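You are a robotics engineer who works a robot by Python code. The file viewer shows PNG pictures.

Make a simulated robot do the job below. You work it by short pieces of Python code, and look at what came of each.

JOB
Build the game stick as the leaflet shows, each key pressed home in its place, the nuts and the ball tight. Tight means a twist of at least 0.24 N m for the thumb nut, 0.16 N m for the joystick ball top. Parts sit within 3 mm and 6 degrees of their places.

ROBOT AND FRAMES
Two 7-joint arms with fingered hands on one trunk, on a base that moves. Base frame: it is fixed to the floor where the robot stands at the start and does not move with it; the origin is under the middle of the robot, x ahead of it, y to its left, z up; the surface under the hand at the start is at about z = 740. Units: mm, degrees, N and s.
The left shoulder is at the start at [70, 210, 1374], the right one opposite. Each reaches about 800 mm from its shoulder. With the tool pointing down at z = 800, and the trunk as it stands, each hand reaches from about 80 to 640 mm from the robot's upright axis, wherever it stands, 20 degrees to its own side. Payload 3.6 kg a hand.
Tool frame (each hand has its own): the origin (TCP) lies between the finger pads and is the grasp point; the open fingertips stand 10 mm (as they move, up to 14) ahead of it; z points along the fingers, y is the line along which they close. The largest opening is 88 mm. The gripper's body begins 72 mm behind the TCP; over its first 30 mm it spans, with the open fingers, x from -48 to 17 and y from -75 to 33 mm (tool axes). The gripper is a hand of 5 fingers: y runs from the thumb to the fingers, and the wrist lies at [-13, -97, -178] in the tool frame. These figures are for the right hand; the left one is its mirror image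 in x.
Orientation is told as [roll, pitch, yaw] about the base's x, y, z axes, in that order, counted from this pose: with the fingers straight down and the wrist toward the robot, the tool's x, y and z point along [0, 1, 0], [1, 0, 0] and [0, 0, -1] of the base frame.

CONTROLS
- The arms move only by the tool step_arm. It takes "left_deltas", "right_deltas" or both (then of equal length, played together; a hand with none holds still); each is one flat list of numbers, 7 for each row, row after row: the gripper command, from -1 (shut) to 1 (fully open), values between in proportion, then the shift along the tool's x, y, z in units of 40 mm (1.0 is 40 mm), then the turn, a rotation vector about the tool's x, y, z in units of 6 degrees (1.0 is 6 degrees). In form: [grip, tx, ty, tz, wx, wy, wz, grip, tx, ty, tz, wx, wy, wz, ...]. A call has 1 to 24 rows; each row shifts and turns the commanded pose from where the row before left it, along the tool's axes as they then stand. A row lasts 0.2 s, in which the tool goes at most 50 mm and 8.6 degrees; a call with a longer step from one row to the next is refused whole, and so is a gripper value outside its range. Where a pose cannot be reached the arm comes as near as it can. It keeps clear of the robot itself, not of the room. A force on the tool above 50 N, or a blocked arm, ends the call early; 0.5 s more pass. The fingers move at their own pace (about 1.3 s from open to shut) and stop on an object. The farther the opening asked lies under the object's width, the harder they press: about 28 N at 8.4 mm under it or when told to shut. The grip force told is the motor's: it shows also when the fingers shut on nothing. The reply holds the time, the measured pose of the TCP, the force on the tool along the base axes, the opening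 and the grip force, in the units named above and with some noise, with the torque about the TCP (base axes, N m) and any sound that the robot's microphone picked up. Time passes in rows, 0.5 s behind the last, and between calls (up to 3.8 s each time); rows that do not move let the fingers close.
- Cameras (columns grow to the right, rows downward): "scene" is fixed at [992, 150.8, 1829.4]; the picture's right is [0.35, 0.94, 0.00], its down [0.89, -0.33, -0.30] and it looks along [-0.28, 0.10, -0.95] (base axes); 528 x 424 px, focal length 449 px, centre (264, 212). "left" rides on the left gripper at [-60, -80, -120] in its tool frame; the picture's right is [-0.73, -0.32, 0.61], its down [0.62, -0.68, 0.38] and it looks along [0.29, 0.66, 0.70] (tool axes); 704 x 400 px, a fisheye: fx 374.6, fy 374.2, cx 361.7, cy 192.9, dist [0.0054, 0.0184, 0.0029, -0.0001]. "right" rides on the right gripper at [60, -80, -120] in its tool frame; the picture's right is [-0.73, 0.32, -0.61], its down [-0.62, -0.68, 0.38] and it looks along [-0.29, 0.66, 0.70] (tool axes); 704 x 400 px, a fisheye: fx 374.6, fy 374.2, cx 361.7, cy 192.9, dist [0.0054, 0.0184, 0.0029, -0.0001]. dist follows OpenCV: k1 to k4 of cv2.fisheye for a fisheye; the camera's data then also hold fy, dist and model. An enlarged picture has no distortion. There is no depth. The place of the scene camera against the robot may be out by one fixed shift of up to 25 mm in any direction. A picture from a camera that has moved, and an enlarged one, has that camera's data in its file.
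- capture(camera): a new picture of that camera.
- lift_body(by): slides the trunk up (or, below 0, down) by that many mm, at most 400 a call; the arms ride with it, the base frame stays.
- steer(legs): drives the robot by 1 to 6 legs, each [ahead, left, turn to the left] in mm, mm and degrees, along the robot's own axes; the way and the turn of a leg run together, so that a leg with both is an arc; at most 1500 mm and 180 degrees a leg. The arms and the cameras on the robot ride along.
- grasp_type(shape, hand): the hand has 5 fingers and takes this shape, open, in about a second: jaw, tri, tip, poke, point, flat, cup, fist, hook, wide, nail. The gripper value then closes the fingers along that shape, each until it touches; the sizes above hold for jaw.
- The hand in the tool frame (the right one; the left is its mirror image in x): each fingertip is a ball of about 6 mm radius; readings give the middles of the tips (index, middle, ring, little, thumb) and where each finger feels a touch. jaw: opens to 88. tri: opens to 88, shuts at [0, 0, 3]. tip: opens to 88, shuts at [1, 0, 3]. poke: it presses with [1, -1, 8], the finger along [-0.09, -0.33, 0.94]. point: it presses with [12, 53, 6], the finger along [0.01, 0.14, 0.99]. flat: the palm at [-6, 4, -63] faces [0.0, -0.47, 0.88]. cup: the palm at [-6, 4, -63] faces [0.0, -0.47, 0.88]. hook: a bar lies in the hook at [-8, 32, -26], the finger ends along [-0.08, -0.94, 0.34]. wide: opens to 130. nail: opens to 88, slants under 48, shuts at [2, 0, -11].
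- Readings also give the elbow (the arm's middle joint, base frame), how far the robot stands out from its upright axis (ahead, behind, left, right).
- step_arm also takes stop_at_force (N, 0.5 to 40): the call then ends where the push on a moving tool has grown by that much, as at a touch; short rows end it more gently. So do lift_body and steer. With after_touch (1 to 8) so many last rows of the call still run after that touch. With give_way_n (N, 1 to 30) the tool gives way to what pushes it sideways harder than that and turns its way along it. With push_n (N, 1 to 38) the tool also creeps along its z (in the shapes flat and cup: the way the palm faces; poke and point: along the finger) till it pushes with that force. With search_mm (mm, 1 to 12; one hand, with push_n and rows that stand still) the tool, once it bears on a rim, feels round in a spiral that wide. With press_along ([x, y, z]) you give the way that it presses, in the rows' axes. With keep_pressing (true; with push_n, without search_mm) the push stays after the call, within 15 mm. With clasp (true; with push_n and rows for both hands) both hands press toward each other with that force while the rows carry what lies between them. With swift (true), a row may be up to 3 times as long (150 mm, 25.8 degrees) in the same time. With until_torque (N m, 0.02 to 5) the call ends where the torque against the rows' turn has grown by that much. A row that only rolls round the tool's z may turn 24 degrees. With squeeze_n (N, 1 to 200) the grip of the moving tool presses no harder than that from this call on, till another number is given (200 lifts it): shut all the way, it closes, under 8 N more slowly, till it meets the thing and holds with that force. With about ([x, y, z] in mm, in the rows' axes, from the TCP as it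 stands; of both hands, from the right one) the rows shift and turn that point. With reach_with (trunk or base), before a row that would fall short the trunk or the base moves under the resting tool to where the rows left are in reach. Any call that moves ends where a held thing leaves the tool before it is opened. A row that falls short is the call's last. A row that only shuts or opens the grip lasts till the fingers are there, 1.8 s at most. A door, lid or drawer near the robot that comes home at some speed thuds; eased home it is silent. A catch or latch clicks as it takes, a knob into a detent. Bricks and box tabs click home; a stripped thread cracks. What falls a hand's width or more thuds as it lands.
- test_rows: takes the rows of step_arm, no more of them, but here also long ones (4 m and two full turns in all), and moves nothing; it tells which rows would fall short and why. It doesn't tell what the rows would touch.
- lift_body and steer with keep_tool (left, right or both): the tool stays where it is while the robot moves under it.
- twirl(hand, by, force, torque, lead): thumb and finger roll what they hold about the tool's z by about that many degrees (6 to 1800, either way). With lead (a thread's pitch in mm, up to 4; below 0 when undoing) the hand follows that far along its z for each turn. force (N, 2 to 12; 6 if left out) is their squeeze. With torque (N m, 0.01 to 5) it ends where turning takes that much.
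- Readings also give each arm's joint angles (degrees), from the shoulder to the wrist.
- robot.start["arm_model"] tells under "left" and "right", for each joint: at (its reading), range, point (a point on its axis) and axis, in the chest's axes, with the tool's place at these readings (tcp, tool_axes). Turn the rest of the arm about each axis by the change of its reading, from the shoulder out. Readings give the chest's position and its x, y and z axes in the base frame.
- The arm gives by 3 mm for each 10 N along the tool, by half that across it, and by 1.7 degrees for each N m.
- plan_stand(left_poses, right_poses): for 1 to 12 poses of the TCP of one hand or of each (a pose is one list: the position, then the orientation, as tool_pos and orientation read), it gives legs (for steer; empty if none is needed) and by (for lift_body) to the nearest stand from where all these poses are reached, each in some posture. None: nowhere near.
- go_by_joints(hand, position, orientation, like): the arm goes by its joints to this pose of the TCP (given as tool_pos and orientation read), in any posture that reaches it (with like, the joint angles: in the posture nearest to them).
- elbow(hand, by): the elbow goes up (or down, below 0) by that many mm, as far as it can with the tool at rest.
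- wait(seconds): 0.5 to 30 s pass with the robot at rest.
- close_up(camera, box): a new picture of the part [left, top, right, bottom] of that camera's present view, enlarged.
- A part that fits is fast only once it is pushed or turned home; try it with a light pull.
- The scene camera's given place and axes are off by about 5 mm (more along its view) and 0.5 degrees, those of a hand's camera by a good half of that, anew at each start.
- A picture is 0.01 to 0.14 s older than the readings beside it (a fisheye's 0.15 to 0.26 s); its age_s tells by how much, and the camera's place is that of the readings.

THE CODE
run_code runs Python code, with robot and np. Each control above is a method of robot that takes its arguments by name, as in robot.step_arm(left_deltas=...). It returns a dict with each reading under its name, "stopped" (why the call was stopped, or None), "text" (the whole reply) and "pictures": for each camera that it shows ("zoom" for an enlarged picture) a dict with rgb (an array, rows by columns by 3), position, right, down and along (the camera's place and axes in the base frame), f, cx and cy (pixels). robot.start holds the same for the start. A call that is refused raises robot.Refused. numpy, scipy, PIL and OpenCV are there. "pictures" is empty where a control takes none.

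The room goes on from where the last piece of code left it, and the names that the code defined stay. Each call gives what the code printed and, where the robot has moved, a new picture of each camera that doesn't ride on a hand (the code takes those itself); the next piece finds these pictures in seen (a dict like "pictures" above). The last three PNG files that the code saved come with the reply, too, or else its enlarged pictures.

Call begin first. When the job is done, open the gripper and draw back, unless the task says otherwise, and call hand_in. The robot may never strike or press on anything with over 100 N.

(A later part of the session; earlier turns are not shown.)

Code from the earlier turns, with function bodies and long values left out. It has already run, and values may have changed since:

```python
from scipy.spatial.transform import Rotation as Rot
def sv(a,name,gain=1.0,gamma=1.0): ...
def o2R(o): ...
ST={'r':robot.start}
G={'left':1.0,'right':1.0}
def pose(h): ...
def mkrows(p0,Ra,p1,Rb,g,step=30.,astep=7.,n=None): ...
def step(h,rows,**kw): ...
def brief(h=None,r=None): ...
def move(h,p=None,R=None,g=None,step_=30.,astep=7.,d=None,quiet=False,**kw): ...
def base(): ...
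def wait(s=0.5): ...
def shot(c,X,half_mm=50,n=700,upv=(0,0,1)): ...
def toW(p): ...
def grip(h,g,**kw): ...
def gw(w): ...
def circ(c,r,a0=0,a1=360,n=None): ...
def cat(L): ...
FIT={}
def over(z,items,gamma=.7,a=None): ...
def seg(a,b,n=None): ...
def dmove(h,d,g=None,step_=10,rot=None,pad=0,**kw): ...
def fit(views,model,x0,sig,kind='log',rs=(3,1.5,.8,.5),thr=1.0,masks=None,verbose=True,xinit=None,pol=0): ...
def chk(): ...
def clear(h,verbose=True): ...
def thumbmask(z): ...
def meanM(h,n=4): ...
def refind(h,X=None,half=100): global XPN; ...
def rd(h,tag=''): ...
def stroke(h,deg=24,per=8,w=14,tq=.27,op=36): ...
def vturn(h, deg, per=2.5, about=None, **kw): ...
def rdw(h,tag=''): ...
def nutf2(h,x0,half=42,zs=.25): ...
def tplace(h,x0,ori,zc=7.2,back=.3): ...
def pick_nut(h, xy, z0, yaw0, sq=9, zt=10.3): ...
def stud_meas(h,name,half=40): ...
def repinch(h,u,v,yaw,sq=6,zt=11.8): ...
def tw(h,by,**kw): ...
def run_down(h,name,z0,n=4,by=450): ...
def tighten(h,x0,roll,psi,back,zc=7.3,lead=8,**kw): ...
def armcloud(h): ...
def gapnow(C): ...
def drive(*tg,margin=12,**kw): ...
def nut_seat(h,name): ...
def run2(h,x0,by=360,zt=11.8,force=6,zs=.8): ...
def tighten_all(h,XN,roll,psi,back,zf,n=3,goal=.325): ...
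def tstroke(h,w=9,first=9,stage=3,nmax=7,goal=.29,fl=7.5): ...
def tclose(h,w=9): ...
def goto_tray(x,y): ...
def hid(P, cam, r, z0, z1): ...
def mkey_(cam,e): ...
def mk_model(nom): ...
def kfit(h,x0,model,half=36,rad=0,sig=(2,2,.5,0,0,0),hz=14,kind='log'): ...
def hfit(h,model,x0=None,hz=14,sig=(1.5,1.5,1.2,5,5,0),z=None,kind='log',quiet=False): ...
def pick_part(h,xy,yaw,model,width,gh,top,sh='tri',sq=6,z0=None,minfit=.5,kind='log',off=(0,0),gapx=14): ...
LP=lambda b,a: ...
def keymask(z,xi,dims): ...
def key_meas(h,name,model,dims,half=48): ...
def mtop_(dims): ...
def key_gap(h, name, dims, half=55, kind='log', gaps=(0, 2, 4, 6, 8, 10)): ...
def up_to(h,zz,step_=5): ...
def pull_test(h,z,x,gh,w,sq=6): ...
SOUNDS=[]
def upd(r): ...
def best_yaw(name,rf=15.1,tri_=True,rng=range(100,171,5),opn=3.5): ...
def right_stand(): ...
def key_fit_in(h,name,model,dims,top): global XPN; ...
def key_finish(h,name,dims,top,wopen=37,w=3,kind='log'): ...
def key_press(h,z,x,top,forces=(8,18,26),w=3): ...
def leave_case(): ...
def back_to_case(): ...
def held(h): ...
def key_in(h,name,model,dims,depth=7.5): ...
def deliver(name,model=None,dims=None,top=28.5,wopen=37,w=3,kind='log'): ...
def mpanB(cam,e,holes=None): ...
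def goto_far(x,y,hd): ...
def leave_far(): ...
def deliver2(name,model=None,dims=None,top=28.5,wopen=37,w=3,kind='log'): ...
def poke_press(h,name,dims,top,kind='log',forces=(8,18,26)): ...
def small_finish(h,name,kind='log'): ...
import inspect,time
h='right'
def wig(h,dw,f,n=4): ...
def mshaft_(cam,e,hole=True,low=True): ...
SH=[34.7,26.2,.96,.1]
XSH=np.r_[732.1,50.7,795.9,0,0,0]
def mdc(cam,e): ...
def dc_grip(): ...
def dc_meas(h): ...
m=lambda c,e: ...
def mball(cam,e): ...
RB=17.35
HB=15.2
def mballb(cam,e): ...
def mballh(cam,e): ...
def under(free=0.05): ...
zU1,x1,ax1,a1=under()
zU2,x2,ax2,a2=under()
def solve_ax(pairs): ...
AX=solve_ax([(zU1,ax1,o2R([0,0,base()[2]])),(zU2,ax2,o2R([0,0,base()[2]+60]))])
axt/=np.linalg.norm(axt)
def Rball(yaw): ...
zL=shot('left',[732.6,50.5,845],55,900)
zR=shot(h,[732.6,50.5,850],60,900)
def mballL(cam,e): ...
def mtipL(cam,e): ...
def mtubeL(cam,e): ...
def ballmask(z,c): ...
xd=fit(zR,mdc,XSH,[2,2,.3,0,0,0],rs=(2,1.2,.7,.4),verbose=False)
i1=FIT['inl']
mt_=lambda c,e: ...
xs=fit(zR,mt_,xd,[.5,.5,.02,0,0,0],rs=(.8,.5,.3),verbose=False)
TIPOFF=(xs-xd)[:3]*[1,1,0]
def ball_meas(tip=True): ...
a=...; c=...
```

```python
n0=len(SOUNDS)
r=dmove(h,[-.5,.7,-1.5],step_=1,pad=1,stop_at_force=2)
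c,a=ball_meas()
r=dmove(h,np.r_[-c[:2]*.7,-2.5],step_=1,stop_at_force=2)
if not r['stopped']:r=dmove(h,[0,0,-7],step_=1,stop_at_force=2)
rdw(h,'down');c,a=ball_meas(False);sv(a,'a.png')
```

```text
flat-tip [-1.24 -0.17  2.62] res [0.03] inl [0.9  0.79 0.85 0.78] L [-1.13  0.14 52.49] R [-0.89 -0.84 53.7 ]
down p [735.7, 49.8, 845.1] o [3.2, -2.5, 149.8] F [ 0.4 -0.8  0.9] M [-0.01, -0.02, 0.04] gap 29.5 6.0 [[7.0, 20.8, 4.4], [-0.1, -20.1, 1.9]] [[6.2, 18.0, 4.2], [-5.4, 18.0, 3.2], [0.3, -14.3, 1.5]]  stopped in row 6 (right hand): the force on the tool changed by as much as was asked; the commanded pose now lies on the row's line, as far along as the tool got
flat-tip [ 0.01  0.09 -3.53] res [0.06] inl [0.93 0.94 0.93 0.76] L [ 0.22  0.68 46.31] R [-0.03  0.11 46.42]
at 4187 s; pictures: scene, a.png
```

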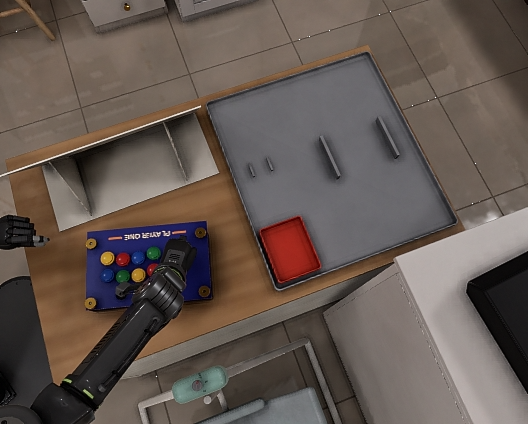

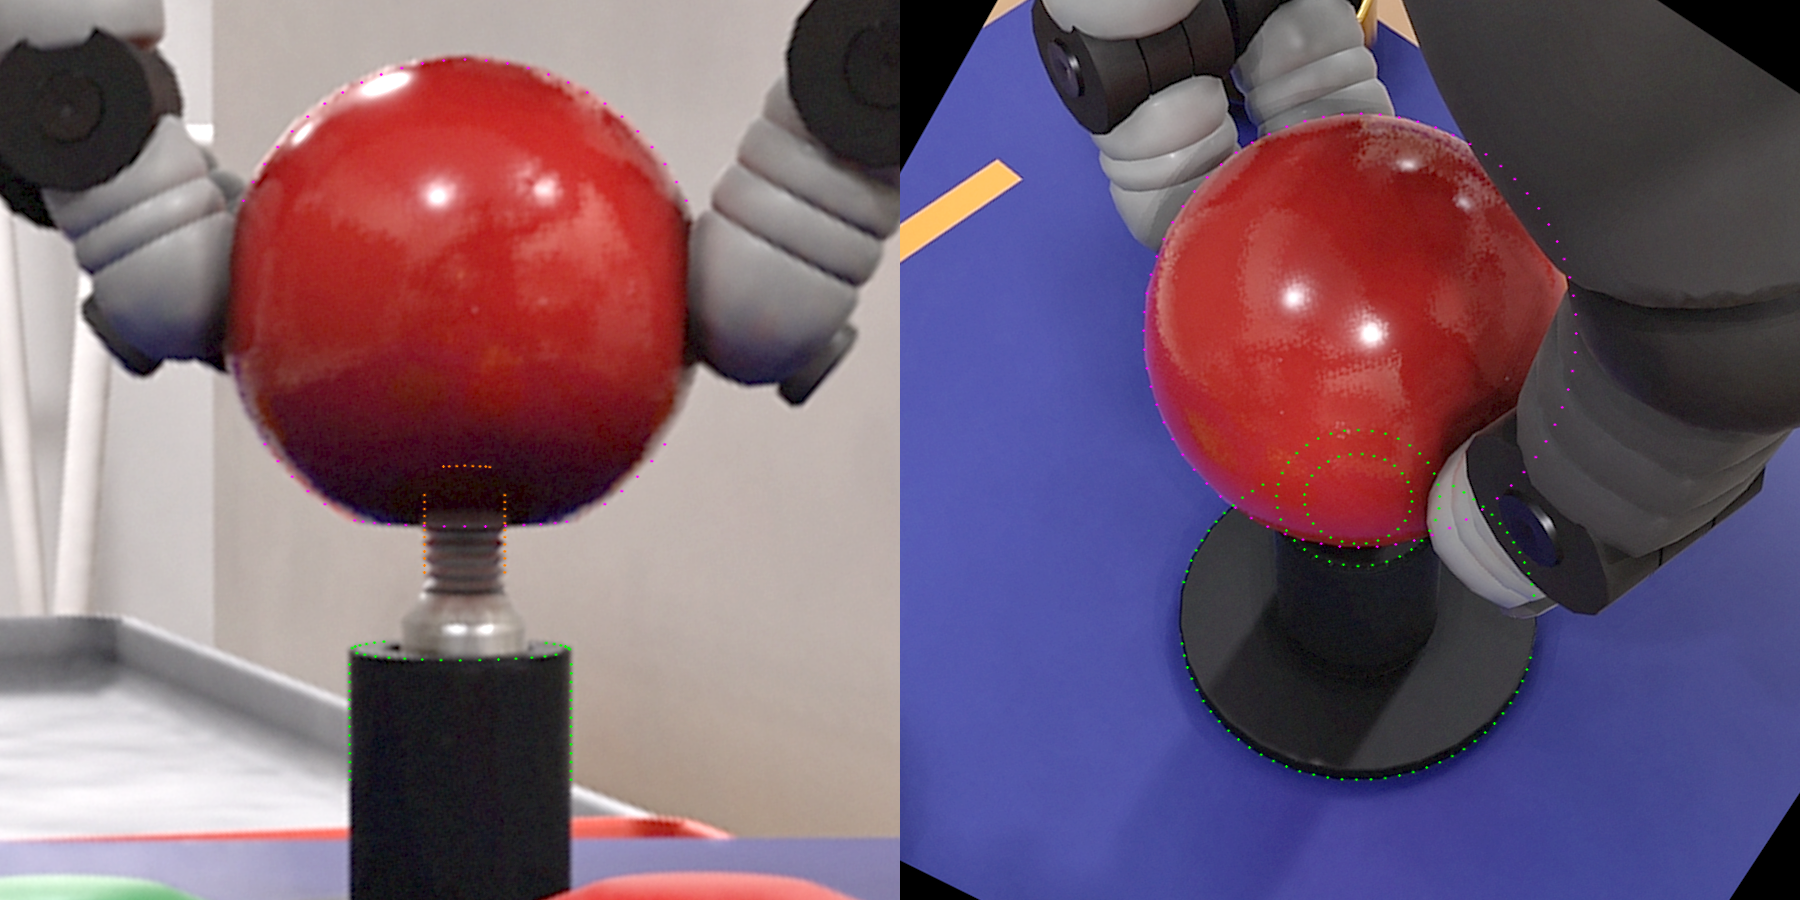

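```python
BC=np.array([.6,.3,3.])
R=pose(h)[1];dn=[float(v) for v in R.T@[0,0,-1.]]
r=step(h,[[G[h],0,0,0,0,0,0]]*3,push_n=2.5,press_along=dn);rdw(h,'push')
r=vturn(h,40,per=4,about=BC,push_n=2.5,press_along=dn);rdw(h,'turn');c,a=ball_meas(False)
r=vturn(h,40,per=4,about=BC,push_n=2.5,press_along=dn);rdw(h,'turn');c,a=ball_meas(False);sv(a,'a.png');brief(h);print(SOUNDS[n0:])
```

```text
push p [735.7, 49.9, 844.9] o [3.1, -2.7, 149.7] F [ 0.3 -0.5  1.1] M [0.0, 0.03, 0.01] gap 29.6 6.0 [[7.0, 20.8, 4.4], [-0.1, -20.1, 1.9]] [[5.5, 18.0, 4.2], [-4.6, 17.5, 3.0], [-0.2, -15.3, 2.4]]  
turn p [735.0, 49.6, 845.8] o [2.9, -3.1, 109.9] F [ 0.2 -1.   2.4] M [-0.07, -0.01, 0.03] gap 28.6 6.1 [[7.0, 20.8, 4.4], [0.1, -19.4, 2.6]] [[5.6, 17.6, 3.2], [-4.6, 17.3, 2.8], [1.4, -14.9, 3.0]]  
flat-tip [-0.4  -0.23 -3.62] res [0.17] inl [0.88 0.41 0.93 0.71] L [-0.6  -0.5  46.31] R [-0.37 -0.75 46.95]
turn p [734.4, 48.9, 845.1] o [3.0, -2.4, 69.8] F [-0.9  0.3  1.7] M [0.01, -0.03, 0.01] gap 29.1 5.8 [[7.0, 20.8, 4.4], [-0.1, -19.4, 1.8]] [[6.9, 18.2, 4.3], [-5.6, 16.7, 3.5], [0.9, -15.1, 1.9]]  
flat-tip [-0.2   0.58 -3.53] res [0.46] inl [0.98 0.57 0.91 0.65] L [-0.04  0.15 46.5 ] R [-0.77  0.39 46.49]
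right pos [734.4, 48.8, 845.1] ori [3.0, -2.4, 69.8] F [-1.5, -0.6, 1.9] M [0.04, -0.04, 0.02] gap 29.1 gf 6.1 q [81, 41, -109, 83, 41, -65, 106] | t 4194.1
[]
at 4194 s; pictures: scene, a.png
```

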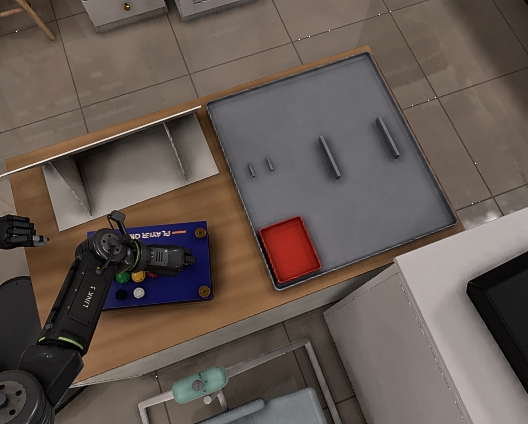

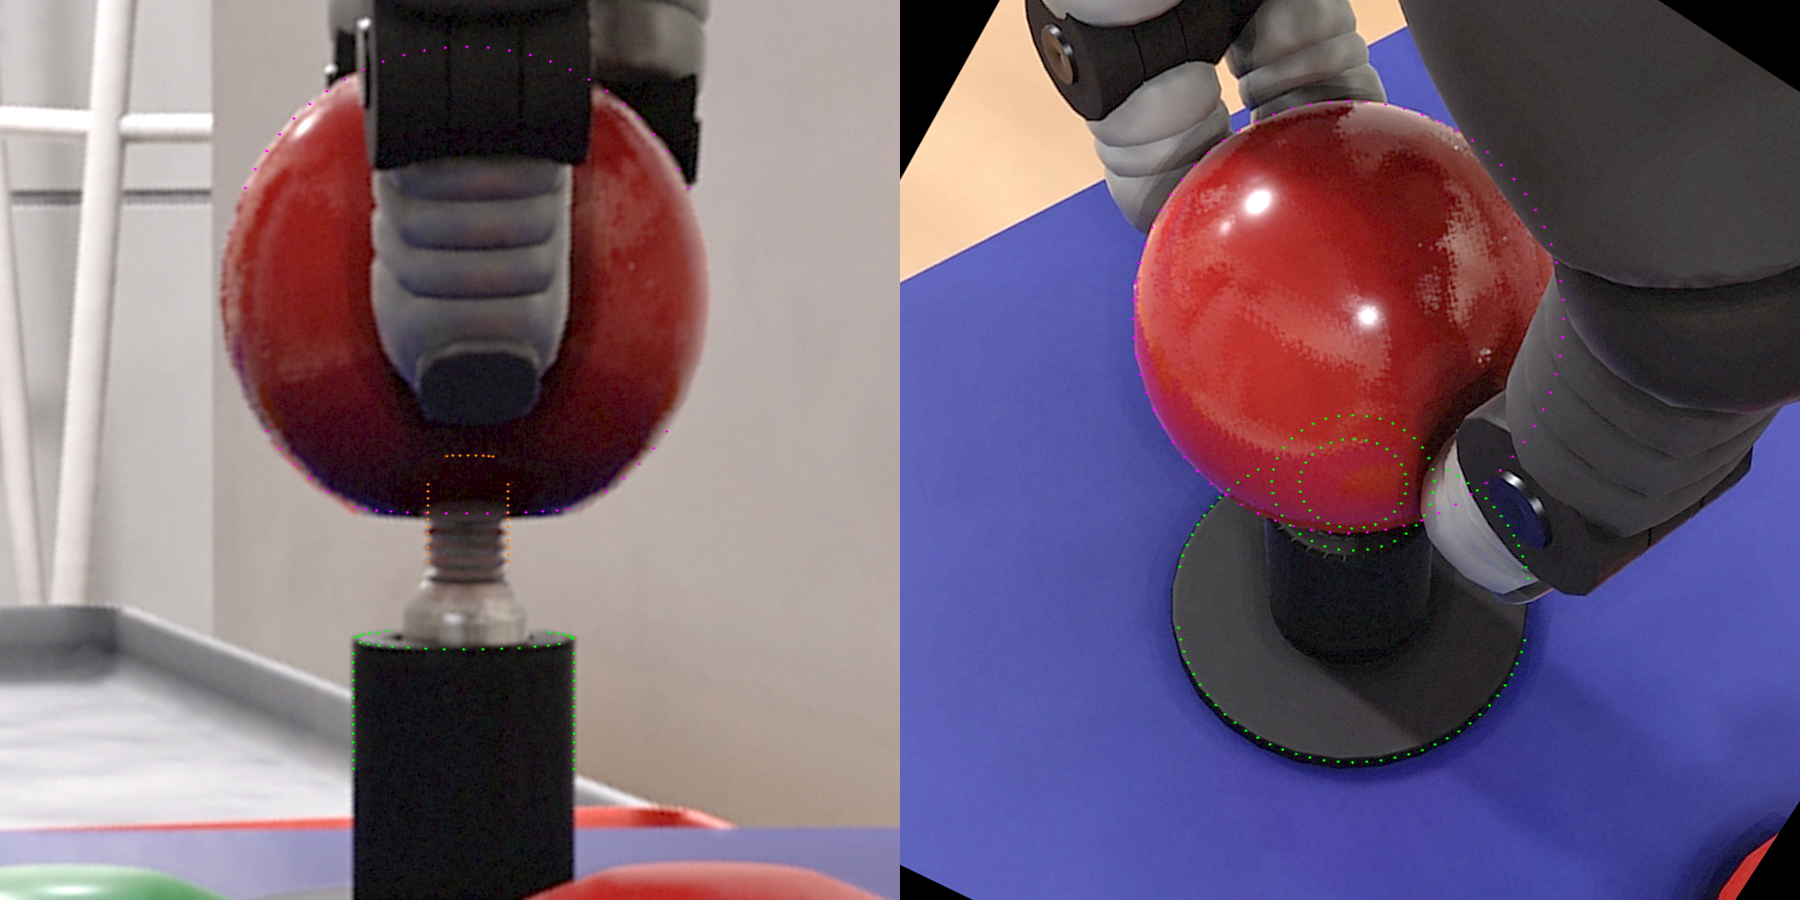

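```python
def side(show=False):
    zL=shot('left',[XSH[0],XSH[1],833],30,900)
    tL=fit(zL,mtubeL,XSH,[1.5,1.5,1.5,0,0,0],rs=(2,1.2,.7,.4),verbose=False);i3=FIT['inl']
    bL=fit(zL,mballL,tL+[0,0,SIDE['z'],0,0,0],[1,.3,1.5,0,0,0],rs=(1.5,1,.7,.4),verbose=False);i4=FIT['inl']
    d=bL[:3]-tL[:3];zz=d@zL['down']/zL['down'][2];SIDE['z']=zz
    print('ball centre over panel %.2f flat over shoulder %.2f lateral %.2f'%(zz,zz-HB-SH[1],d@zL['right']),'inl',round(i3,2),round(i4,2))
    return zz,over(zL,[(mballL,bL),(mtubeL,tL)],gamma=.6)
SIDE={'z':46.4}
def centre(yaw,dz=0.,tol=.8,n=4):
    zc=XSH[2]+SIDE['z'];R=o2R([0,0,yaw]);move(h,np.r_[XSH[:2],zc+dz]-R@BC,R,step_=6,astep=7,quiet=True)
    for it in range(n):
        wait();z=shot(h,np.r_[XSH[:2],zc],34,800)
        b=fit(z,lambda c,e:mball(c,[RB]),np.r_[XSH[:2],zc,0,0,0],[2,2,.3,0,0,0],rs=(2.5,1.2,.7,.4),masks=[thumbmask(z)],verbose=False)
        d=b[:3]+[0,0,dz]-z['tR']@BC-z['tp']
        if FIT['inl']<.6:sv(over(z,[(mball,np.r_[b,RB])],gamma=.6),'b.png');raise RuntimeError('ball not found')
        if np.hypot(*d[:2])<tol and abs(d[2])<1.1:break
        dmove(h,d*.8,step_=3,pad=1)
    print(' centre d',d,'ball',b[:3]);return b
grip(h,gw(42));rdw(h,'open');wait();zz,a=side()
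centre(150);zz,a2=side()
sv(np.hstack([a,a2]),'a.png')
```

```text
open p [734.5, 49.6, 844.5] o [3.0, -2.4, 69.7] F [-0.2 -0.3  0.4] M [-0.01, 0.0, 0.0] gap 40.9 0.1 [[6.8, 27.7, 4.0], [0.2, -26.9, 3.1]] []  
ball centre over panel 46.28 flat over shoulder 4.88 lateral 0.39 inl 0.94 0.61
 centre d [-0.03  0.02  0.3 ] ball [732.84  50.07 842.23]
ball centre over panel 46.03 flat over shoulder 4.63 lateral 0.17 inl 0.91 0.76
at 4200 s; pictures: scene, a.png
```

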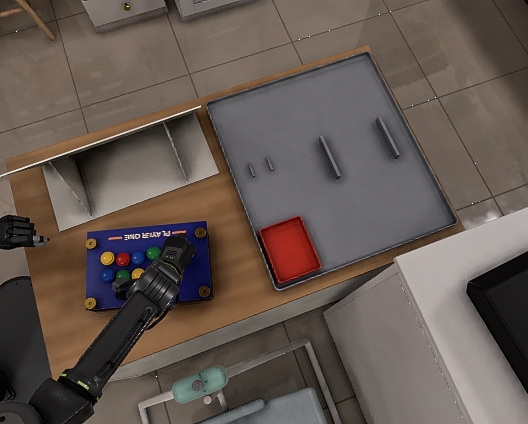

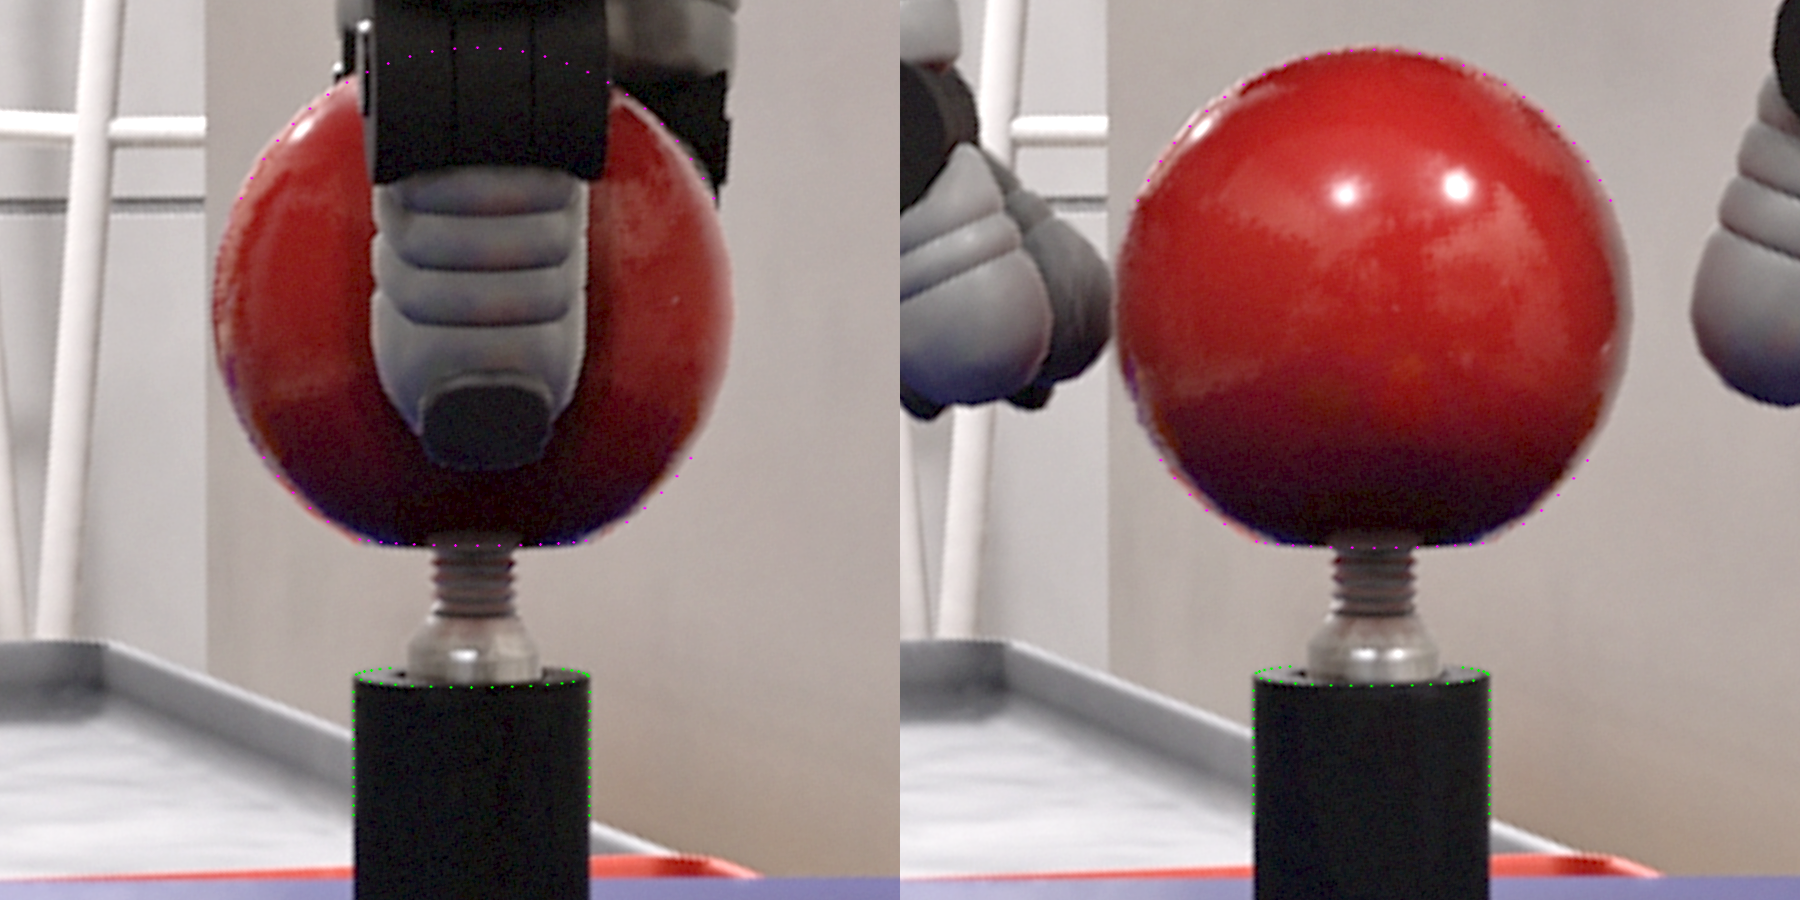

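```python
def stroke(push=2.,deg=80,ut=.08,sq=6):
    grip(h,gw(36),squeeze_n=sq);grip(h,gw(22),squeeze_n=sq)
    y0=ST['r'][h+'_orientation'][2];kw=dict(push_n=push) if push else {}
    r=vturn(h,deg,per=5,about=BC,until_torque=ut,**kw);y1=r[h+'_orientation'][2]
    print('turned %.0f'%(y0-y1),'F',r[h+'_force'],'M',r[h+'_moment'],'gf',r[h+'_gripper_force'],r['stopped'] or '')
    return r,y0-y1
tot=80
for i in range(4):
    r,dg=stroke();tot+=dg;grip(h,gw(44));centre(150);zz,a=side()
    if r['stopped']:break
print(tot,SOUNDS[n0:]);sv(a,'a.png')
```

```text
Traceback (most recent call last):
  File "code302", line 9, in <module>
    r,dg=stroke();tot+=dg;grip(h,gw(44));centre(150);zz,a=side()
         ~~~~~~^^
  File "code302", line 5, in stroke
    print('turned %.0f'%(y0-y1),'F',r[h+'_force'],'M',r[h+'_moment'],'gf',r[h+'_gripper_force'],r['stopped'] or '')
                                    ~^^^^^^^^^^^^
KeyError: 'right_force'
at 4206 s; pictures: scene
```

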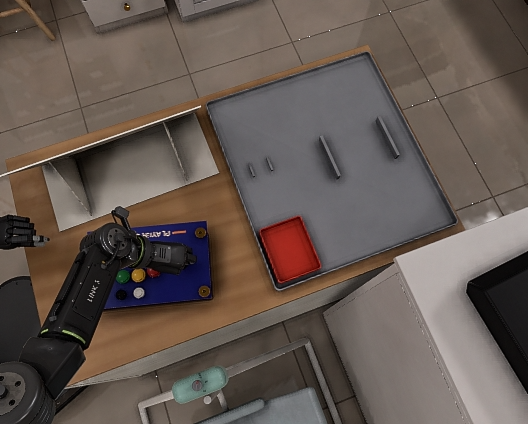

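```python
rdw(h,'now')
def stroke(push=2.,deg=80,ut=.08,sq=6):
    grip(h,gw(36),squeeze_n=sq);grip(h,gw(22),squeeze_n=sq)
    y0=ST['r'][h+'_orientation'][2];kw=dict(push_n=push) if push else {}
    r=vturn(h,deg,per=5,about=BC,until_torque=ut,**kw);y1=r[h+'_orientation'][2]
    rdw(h,'turned %.0f'%(y0-y1))
    return r,y0-y1
tot=160;grip(h,gw(44));centre(150);zz,a=side()
for i in range(3):
    r,dg=stroke();tot+=dg;grip(h,gw(44));centre(150);zz,a=side()
    if r['stopped']:break
print(tot,SOUNDS[n0:]);sv(a,'a.png')
```

```text
now p [732.0, 49.1, 843.5] o [0.0, 0.3, 70.4] F [1.4 0.9 0.7] M [0.02, 0.0, 0.04] gap 28.5 5.6 [[7.2, 20.1, 4.1], [1.2, -20.9, 2.0]] [[5.7, 15.8, 3.2], [-6.6, 16.0, 2.5], [0.0, -16.8, 1.3]]  
 centre d [-0.62 -0.27 -0.58] ball [732.76  51.44 842.06]
ball centre over panel 45.86 flat over shoulder 4.46 lateral 0.22 inl 0.87 0.75
turned 80 p [734.6, 50.2, 842.8] o [-0.3, -0.2, 69.8] F [0.8 0.2 1.4] M [0.03, 0.0, 0.04] gap 28.4 4.0 [[8.5, 19.9, 2.6], [1.3, -21.1, 3.0]] [[6.0, 17.2, 3.3], [-5.1, 15.6, 2.9], [0.4, -17.2, 1.3]]  
 centre d [ 0.02 -0.69 -0.16] ball [732.79  50.76 841.83]
ball centre over panel 45.65 flat over shoulder 4.25 lateral 0.19 inl 0.89 0.78
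turned 80 p [733.1, 48.6, 843.4] o [0.5, 0.0, 69.9] F [ 2.  -0.7  2.3] M [0.0, -0.01, 0.03] gap 29.5 6.0 [[6.8, 20.3, 3.5], [0.7, -21.2, 2.0]] [[5.9, 16.1, 3.2], [-6.6, 14.6, 3.0], [0.8, -16.6, 2.6]]  
 centre d [0.26 0.04 0.17] ball [733.52  50.86 841.53]
ball centre over panel 45.37 flat over shoulder 3.97 lateral -0.06 inl 0.93 0.69
turned 80 p [732.9, 49.2, 842.4] o [-0.2, 0.2, 70.2] F [0.3 0.6 0.5] M [0.0, 0.01, 0.02] gap 27.3 5.3 [[7.4, 20.2, 3.7], [-0.9, -20.7, 1.9]] [[5.7, 16.5, 2.4], [-5.4, 16.6, 2.9], [-0.7, -15.6, 2.0]]  
 centre d [ 0.03  0.73 -0.42] ball [732.55  50.38 841.33]
ball centre over panel 45.16 flat over shoulder 3.76 lateral 0.16 inl 0.93 0.69
399.59999999999997 []
at 4253 s; pictures: scene, a.png
```

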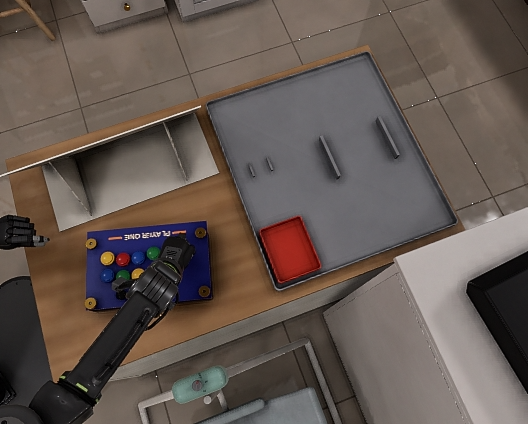

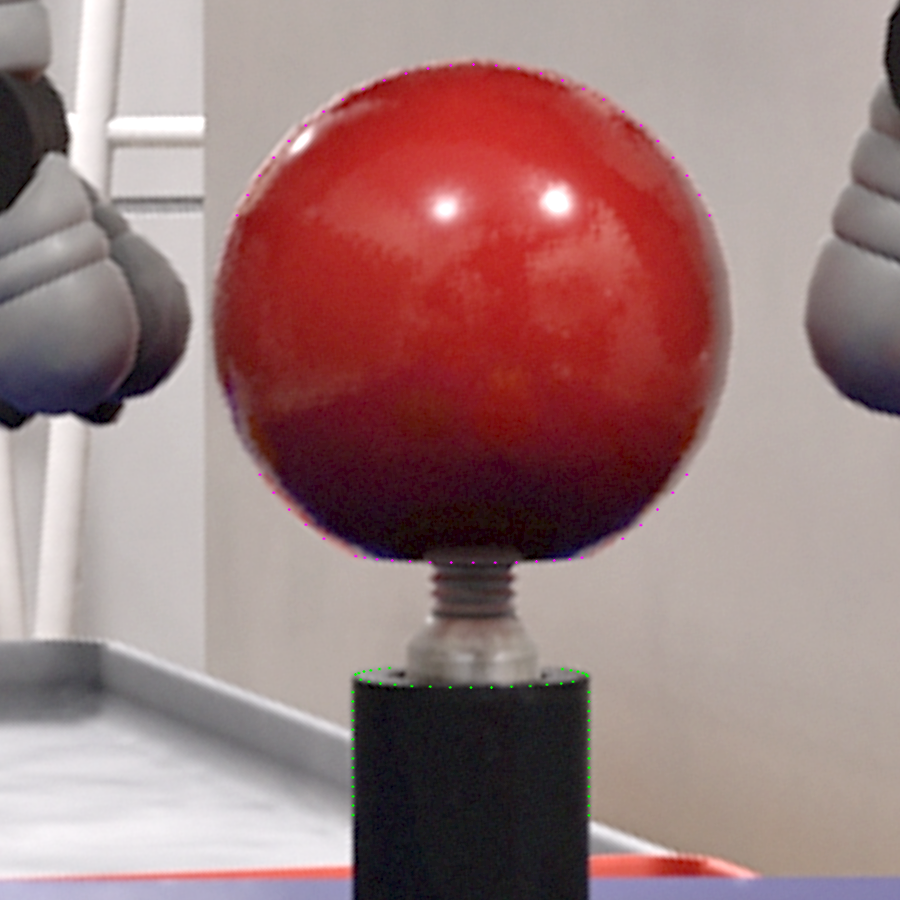

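```python
t0=time.time()
for i in range(9):
    r,dg=stroke(push=0);tot+=dg;grip(h,gw(44));centre(150,tol=1.);zz,a=side()
    if r['stopped'] or time.time()-t0>400:break
print(tot,SOUNDS[n0:],time.time()-t0);sv(a,'a.png')
```

```text
turned 80 p [731.9, 48.7, 844.8] o [-0.1, 0.3, 70.1] F [-0.5  0.8 -1.8] M [0.06, -0.04, 0.01] gap 28.8 6.5 [[7.0, 20.2, 2.6], [0.1, -20.9, 2.9]] [[5.4, 16.4, 4.5], [-5.9, 15.6, 4.1], [-0.4, -17.1, 1.6]]  
 centre d [0.87 0.14 0.69] ball [732.82  50.89 841.12]
ball centre over panel 45.02 flat over shoulder 3.62 lateral -0.02 inl 0.91 0.76
turned 80 p [732.1, 48.0, 843.8] o [-0.3, -0.2, 70.0] F [-0.2  0.4  0.2] M [0.02, 0.01, 0.04] gap 28.8 6.1 [[8.4, 20.5, 2.9], [-0.2, -20.5, 3.2]] [[6.5, 15.8, 3.8], [-6.5, 16.3, 3.1], [-0.1, -17.2, 1.5]]  
 centre d [-0.39 -0.89 -0.71] ball [732.47  50.13 840.95]
ball centre over panel 44.73 flat over shoulder 3.33 lateral 1.61 inl 0.39 0.75
turned 80 p [733.1, 49.9, 844.7] o [0.4, 0.1, 70.0] F [ 0.2 -0.8 -0.3] M [-0.01, 0.02, 0.05] gap 29.4 5.7 [[7.3, 19.6, 3.4], [-0.4, -21.4, 2.4]] [[7.5, 15.6, 3.0], [-4.8, 15.7, 2.7], [0.6, -17.3, 3.2]]  
 centre d [-0.53 -0.43  0.28] ball [732.25  49.83 840.71]
ball centre over panel 44.58 flat over shoulder 3.18 lateral 0.21 inl 0.94 0.76
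turned 80 p [733.8, 49.9, 844.7] o [0.4, 0.1, 70.2] F [ 0.3 -0.1  0.3] M [-0.01, 0.04, 0.03] gap 28.4 4.3 [[7.7, 19.6, 4.0], [0.4, -21.6, 2.2]] [[6.4, 15.4, 4.3], [-5.7, 14.9, 3.6], [1.0, -17.4, 2.5]]  
 centre d [ 0.39 -0.57  0.84] ball [731.58  50.78 840.52]
ball centre over panel 44.31 flat over shoulder 2.91 lateral -0.18 inl 0.94 0.78
turned 80 p [731.3, 50.1, 842.7] o [0.1, 0.5, 70.1] F [ 0.9  0.3 -0.4] M [0.01, 0.01, 0.06] gap 28.7 6.4 [[7.3, 19.9, 3.6], [1.1, -20.8, 2.0]] [[6.0, 17.0, 3.1], [-4.6, 17.0, 1.7], [0.4, -15.3, 2.3]]  
 centre d [-0.26 -0.38 -0.85] ball [731.74  50.23 840.27]
ball centre over panel 44.13 flat over shoulder 2.73 lateral 0.20 inl 0.93 0.71
turned 80 p [732.7, 49.7, 845.1] o [0.4, 0.2, 70.0] F [0.7 0.2 0.6] M [0.0, 0.0, 0.02] gap 26.5 6.1 [[7.0, 19.7, 4.2], [-0.3, -20.8, 2.9]] [[6.4, 17.0, 3.4], [-5.8, 16.6, 3.7], [0.9, -15.7, 3.5]]  
 centre d [0.04 0.17 0.44] ball [731.3   50.04 840.04]
ball centre over panel 43.88 flat over shoulder 2.48 lateral 0.03 inl 0.93 0.78
turned 80 p [733.6, 49.1, 844.3] o [0.0, 0.2, 70.3] F [-0.2  0.4  0.2] M [-0.01, -0.02, 0.02] gap 28.2 5.8 [[6.6, 19.2, 3.1], [-0.7, -20.7, 1.7]] [[5.4, 16.5, 3.2], [-7.8, 15.1, 3.9], [-0.3, -17.1, 2.3]]  
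 centre d [ 0.36 -0.02 -0.78] ball [731.99  50.91 839.88]
ball centre over panel 43.68 flat over shoulder 2.28 lateral -0.31 inl 0.94 0.8
959.1999999999999 [] 474.94732093811035
at 4339 s; pictures: scene, a.png
```

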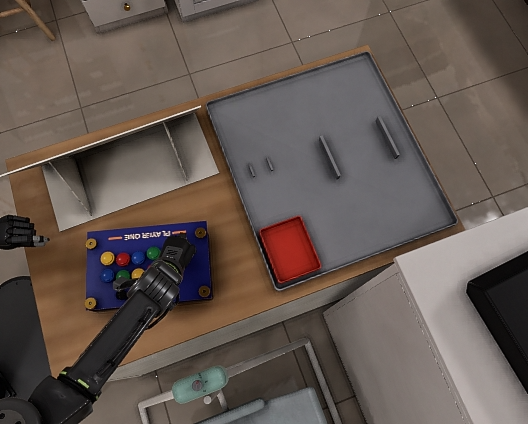

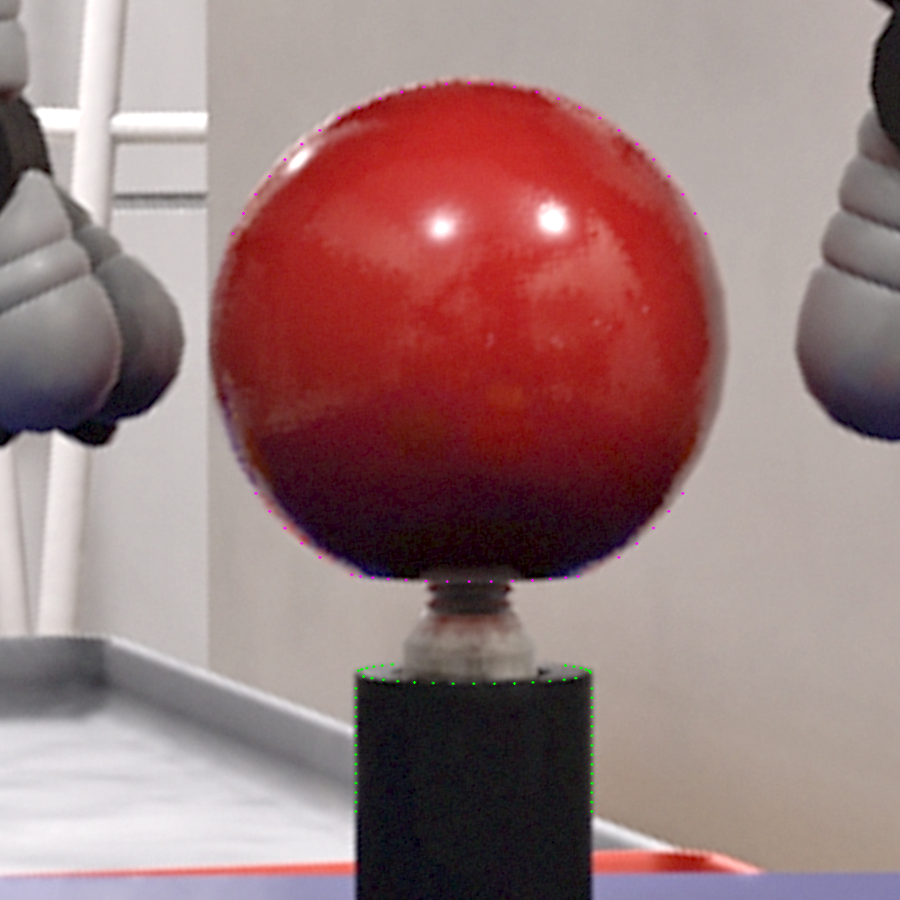

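```python
t0=time.time()
for i in range(9):
    r,dg=stroke(push=0);tot+=dg;grip(h,gw(44));centre(150,tol=1.);zz,a=side()
    if r['stopped'] or time.time()-t0>400:break
print(tot, SOUNDS[n0:], time.time()-t0); sv(a,'a.png')
```

```text
turned 80 p [732.0, 49.2, 843.6] o [0.0, 0.1, 70.1] F [0.6 0.5 0.2] M [-0.02, 0.04, 0.02] gap 28.5 5.8 [[7.0, 20.3, 3.6], [-0.6, -21.0, 2.1]] [[7.2, 15.3, 2.9], [-5.8, 14.5, 3.0], [0.1, -17.4, 4.0]]  
 centre d [-0.55 -0.48  0.41] ball [732.3   50.66 839.53]
ball centre over panel 43.51 flat over shoulder 2.11 lateral -0.13 inl 0.94 0.71
turned 80 p [733.1, 48.2, 842.0] o [0.5, 0.2, 70.1] F [-0.1  0.   1.4] M [0.0, -0.02, 0.05] gap 28.4 6.5 [[6.5, 21.2, 3.0], [0.6, -20.5, 2.7]] [[6.4, 17.1, 3.8], [-7.1, 17.3, 2.9], [-1.3, -16.3, 3.3]]  
 centre d [-0.58 -0.08  0.19] ball [732.67  50.41 839.38]
ball centre over panel 43.23 flat over shoulder 1.83 lateral 2.00 inl 0.46 0.61
turned 80 p [734.6, 48.8, 843.5] o [-0.2, 0.1, 70.0] F [ 0.2  0.2 -0.4] M [-0.01, -0.01, 0.01] gap 28.3 6.0 [[7.3, 19.7, 4.4], [0.3, -21.1, 2.4]] [[5.8, 16.4, 3.2], [-4.9, 16.0, 2.7], [-0.3, -16.6, 1.8]]  
 centre d [ 0.14  0.16 -0.35] ball [732.59  50.84 839.21]
ball centre over panel 42.98 flat over shoulder 1.58 lateral 1.99 inl 0.41 0.57
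turned 80 p [734.2, 49.8, 842.2] o [0.4, 0.2, 70.0] F [1.  0.3 0.7] M [-0.02, 0.01, 0.03] gap 29.1 4.2 [[8.1, 20.2, 3.8], [2.0, -21.6, 1.5]] [[7.2, 16.1, 2.7], [-5.7, 14.9, 2.1], [1.2, -17.2, 3.4]]  
 centre d [ 0.16 -0.6  -0.51] ball [731.89  50.31 838.98]
ball centre over panel 42.84 flat over shoulder 1.44 lateral -0.22 inl 0.94 0.71
turned 80 p [732.6, 50.0, 841.9] o [-0.1, 0.4, 70.2] F [1.2 1.6 0.2] M [0.03, 0.01, 0.02] gap 28.3 5.8 [[7.9, 19.3, 2.6], [-0.7, -22.2, 2.2]] [[5.7, 15.6, 3.5], [-4.3, 16.4, 3.5], [-1.0, -17.0, 2.6]]  
 centre d [-0.56 -0.21 -0.54] ball [732.7   51.28 838.72]
ball centre over panel 42.56 flat over shoulder 1.16 lateral 0.06 inl 0.96 0.75
turned 80 p [734.1, 48.9, 840.2] o [0.0, 0.2, 69.8] F [ 1.5 -0.6  1.6] M [0.0, 0.0, 0.01] gap 29.4 5.6 [[7.6, 21.1, 4.6], [1.2, -21.0, 2.2]] [[7.2, 17.1, 3.5], [-6.7, 15.9, 3.1], [1.8, -15.9, 2.5]]  
 centre d [ 0.51 -0.26  0.52] ball [732.4   50.3  838.56]
ball centre over panel 42.37 flat over shoulder 0.97 lateral -0.12 inl 0.94 0.71
turned 80 p [732.6, 49.6, 841.3] o [-0.1, 0.0, 69.9] F [ 0.1 -0.5 -0.5] M [0.03, -0.01, 0.04] gap 28.2 6.1 [[7.4, 19.9, 4.1], [0.2, -21.2, 2.3]] [[5.7, 15.9, 2.6], [-5.6, 16.2, 3.1], [-0.4, -17.2, 2.4]]  
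 centre d [-0.18 -0.51 -0.38] ball [731.56  50.36 838.3 ]
ball centre over panel 42.16 flat over shoulder 0.76 lateral 0.32 inl 0.93 0.71
1519.1000000000001 [] 457.15328097343445
at 4429 s; pictures: scene, a.png
```

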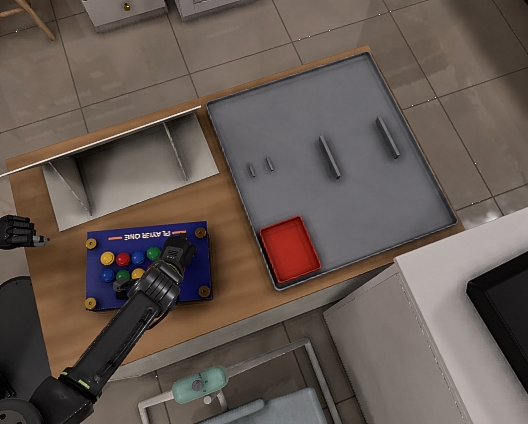

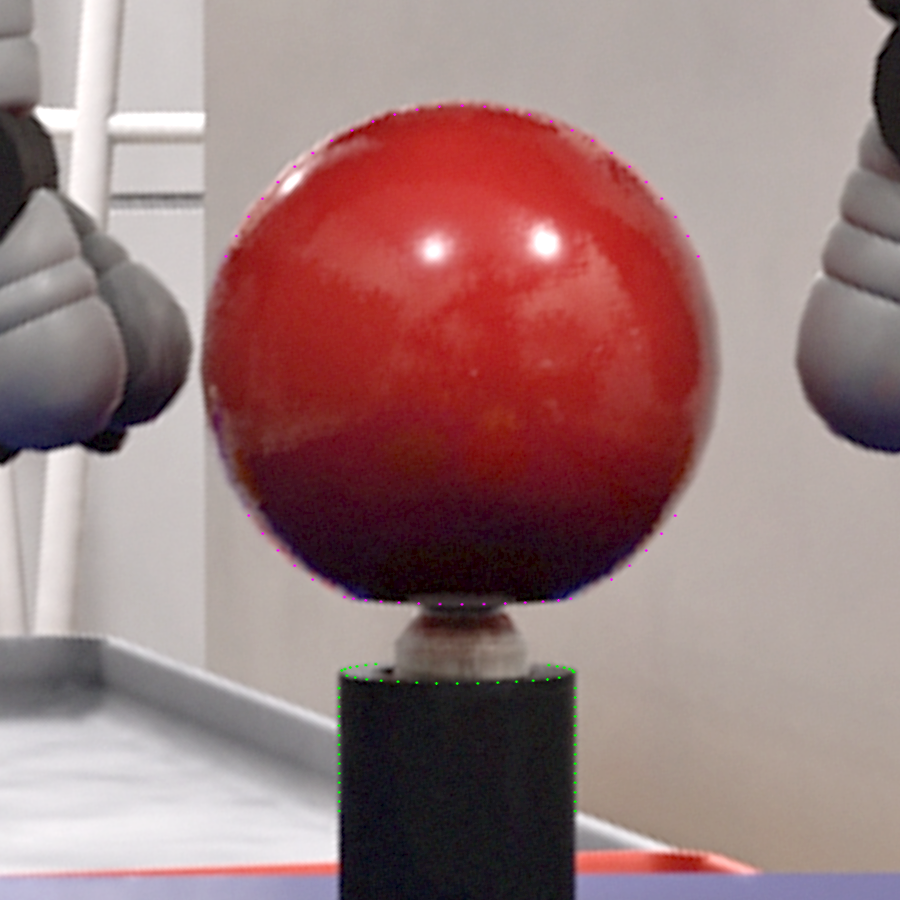

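```python
t0=time.time();XSH[:2]=[732.0,50.5]
for i in range(6):
    zp=SIDE['z'];r,dg=stroke(push=0);tot+=dg
    M,F=meanM(h,2);print('  mean M',M)
    grip(h,gw(44));centre(150,tol=1.);zz,a=side()
    if r['stopped'] or M[2]>.065 or time.time()-t0>400:break
print(tot,SOUNDS[n0:],time.time()-t0);sv(a,'a.png')
```

```text
turned 80 p [732.8, 51.2, 842.3] o [0.5, -0.3, 69.8] F [-1.6  0.   0.6] M [-0.01, 0.02, 0.04] gap 28.3 3.7 [[8.3, 20.1, 3.6], [0.1, -21.6, 2.2]] [[7.0, 16.6, 3.8], [-4.5, 16.5, 3.9], [1.3, -17.0, 1.7]]  
  mean M [0.   0.01 0.04]
 centre d [-0.93  0.29 -0.03] ball [731.18  50.69 838.2 ]
ball centre over panel 41.99 flat over shoulder 0.59 lateral -0.10 inl 0.98 0.76
turned 80 p [733.3, 49.9, 840.3] o [0.5, 0.2, 70.6] F [-0.9  0.  -1.6] M [0.0, 0.01, 0.05] gap 27.1 5.9 [[8.3, 18.8, 4.4], [0.0, -21.3, 1.9]] [[6.9, 15.8, 4.6], [-6.5, 14.6, 3.2], [0.5, -17.3, 1.4]]  
  mean M [-0.    0.   -0.01]
 centre d [0.31 0.16 0.65] ball [732.36  50.67 837.89]
ball centre over panel 41.76 flat over shoulder 0.36 lateral 0.11 inl 0.93 0.65
turned 80 p [732.2, 49.4, 842.0] o [-0.1, 0.1, 69.9] F [0.1 0.5 0.2] M [-0.05, 0.02, 0.04] gap 28.2 5.3 [[6.7, 19.2, 2.3], [-0.4, -20.3, 3.0]] [[5.5, 16.7, 2.9], [-4.9, 17.4, 2.7], [-0.3, -16.9, 3.2]]  
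  mean M [-0.03  0.01  0.02]
 centre d [-0.1  -0.98  0.88] ball [730.79  51.23 837.74]
ball centre over panel 41.57 flat over shoulder 0.17 lateral 0.00 inl 0.94 0.73
turned 79 p [731.7, 50.1, 839.4] o [0.1, 0.1, 70.9] F [ 0.2 -1.4  0.7] M [-0.01, -0.02, 0.06] gap 29.4 6.4 [[7.0, 19.8, 2.8], [-1.4, -22.2, 1.9]] [[5.9, 16.3, 3.0], [-5.5, 15.5, 2.4], [-0.5, -16.5, 2.1]]  stopped in row 16 (right hand): the torque grew by the amount asked; the commanded pose is now the measured one
  mean M [-0.01  0.01  0.11]
 centre d [ 0.63  0.48 -0.73] ball [731.63  51.02 837.55]
ball centre over panel 41.30 flat over shoulder -0.10 lateral 0.36 inl 0.94 0.73
1837.1 [] 311.2381193637848
at 4484 s; pictures: scene, a.png
```

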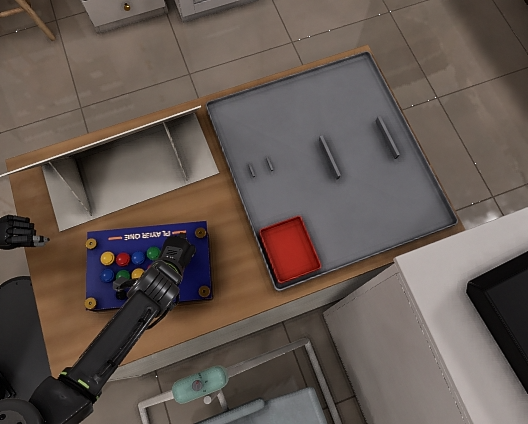

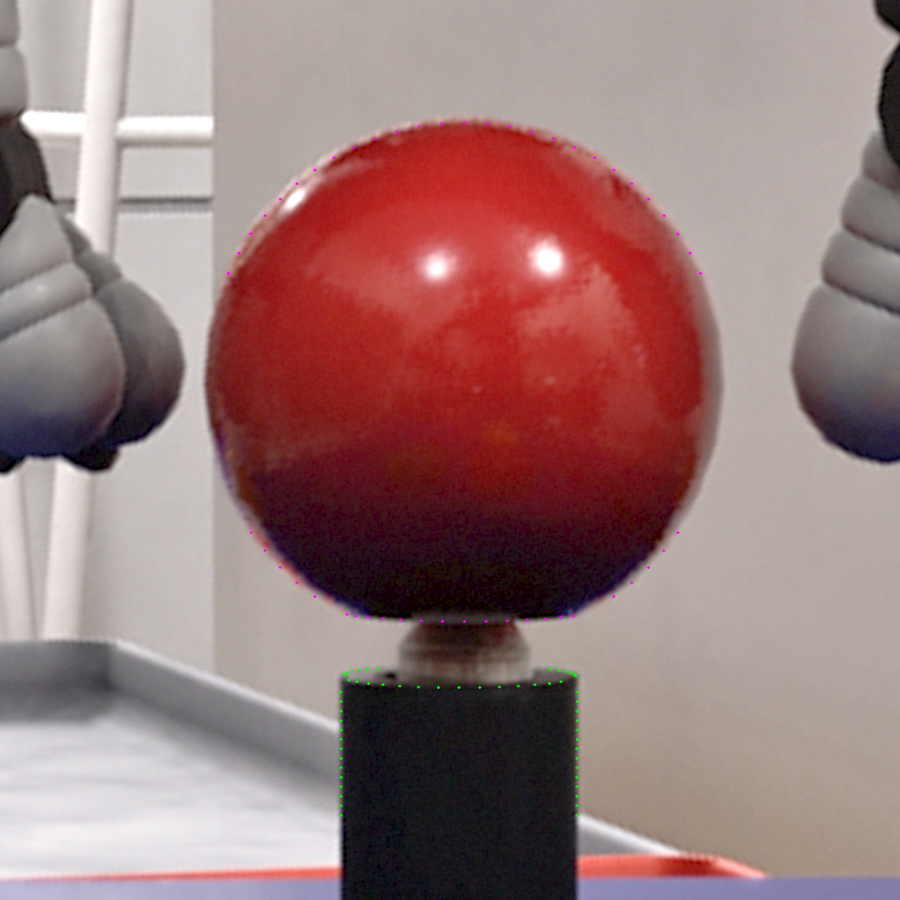

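```python
centre(135,tol=.8)
M0,F0=meanM(h,6);print('baseline',M0,F0)
grip(h,gw(36),squeeze_n=15);grip(h,gw(26),squeeze_n=15);grip(h,gw(14),squeeze_n=15);rdw(h,'grip')
M,F=meanM(h,3);print('gripped',M-M0,F-F0)
for i in range(4):
    r=vturn(h,5,per=1.7,about=BC);M,F=meanM(h,3);rdw(h,'t%d'%i);print('   M',np.round(M-M0,3),'F',F-F0,ST['r'][h+'_fingertips'][1])
    if M[2]-M0[2]>.21 or np.hypot(*(F-F0)[:2])>6:break
z=shot(h,np.r_[XSH[:2],837],36,800);sv(over(z,[],gamma=.6),'a.png')
```

```text
centre d [0.04 0.42 0.18] ball [731.32  51.32 837.29]
baseline [ 0.   -0.01 -0.01] [0.1  0.15 0.05]
grip p [732.3, 50.8, 839.4] o [-0.3, -0.1, 135.2] F [ 0.4 -0.4  0. ] M [-0.04, 0.01, -0.04] gap 27.3 14.7 [[6.9, 20.0, 2.7], [0.2, -20.3, 2.0]] [[7.1, 17.4, 3.2], [-6.0, 16.0, 2.9], [-0.2, -16.1, 1.6]]  
gripped [-0.03  0.01  0.04] [ 0.3  -0.64 -0.25]
t0 p [732.7, 50.2, 839.9] o [-0.1, 0.0, 130.3] F [ 1.4 -0.2  0. ] M [-0.01, 0.01, 0.16] gap 26.3 14.8 [[7.1, 20.1, 2.8], [0.2, -20.2, 1.5]] [[6.8, 16.9, 2.1], [-5.8, 16.0, 2.8], [-0.6, -15.8, 2.1]]  
   M [0.   0.02 0.16] F [ 1.01 -0.76 -0.08] [-7.3, 19.9, 3.1]
t1 p [732.2, 49.2, 839.3] o [0.1, 0.2, 125.4] F [2.6 0.9 0.6] M [0.03, -0.01, 0.21] gap 25.4 15.3 [[7.1, 20.1, 2.8], [-1.2, -20.2, 2.4]] [[5.8, 17.2, 2.4], [-6.3, 16.3, 3.0], [0.5, -16.3, 2.5]]  
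   M [ 0.01 -0.01  0.21] F [2.21 0.49 0.8 ] [-7.3, 19.9, 3.1]
t2 p [731.8, 49.6, 840.9] o [-0.1, 0.0, 120.3] F [1.5 0.2 0.1] M [-0.04, -0.02, 0.26] gap 26.2 15.3 [[7.4, 19.9, 2.6], [-0.5, -19.3, 2.0]] [[5.8, 17.0, 3.3], [-6.7, 16.4, 2.7], [1.2, -15.8, 2.6]]  
   M [-0.01 -0.01  0.26] F [1.18 0.29 0.07] [-8.1, 18.7, 3.2]
at 4502 s; pictures: scene, a.png
```

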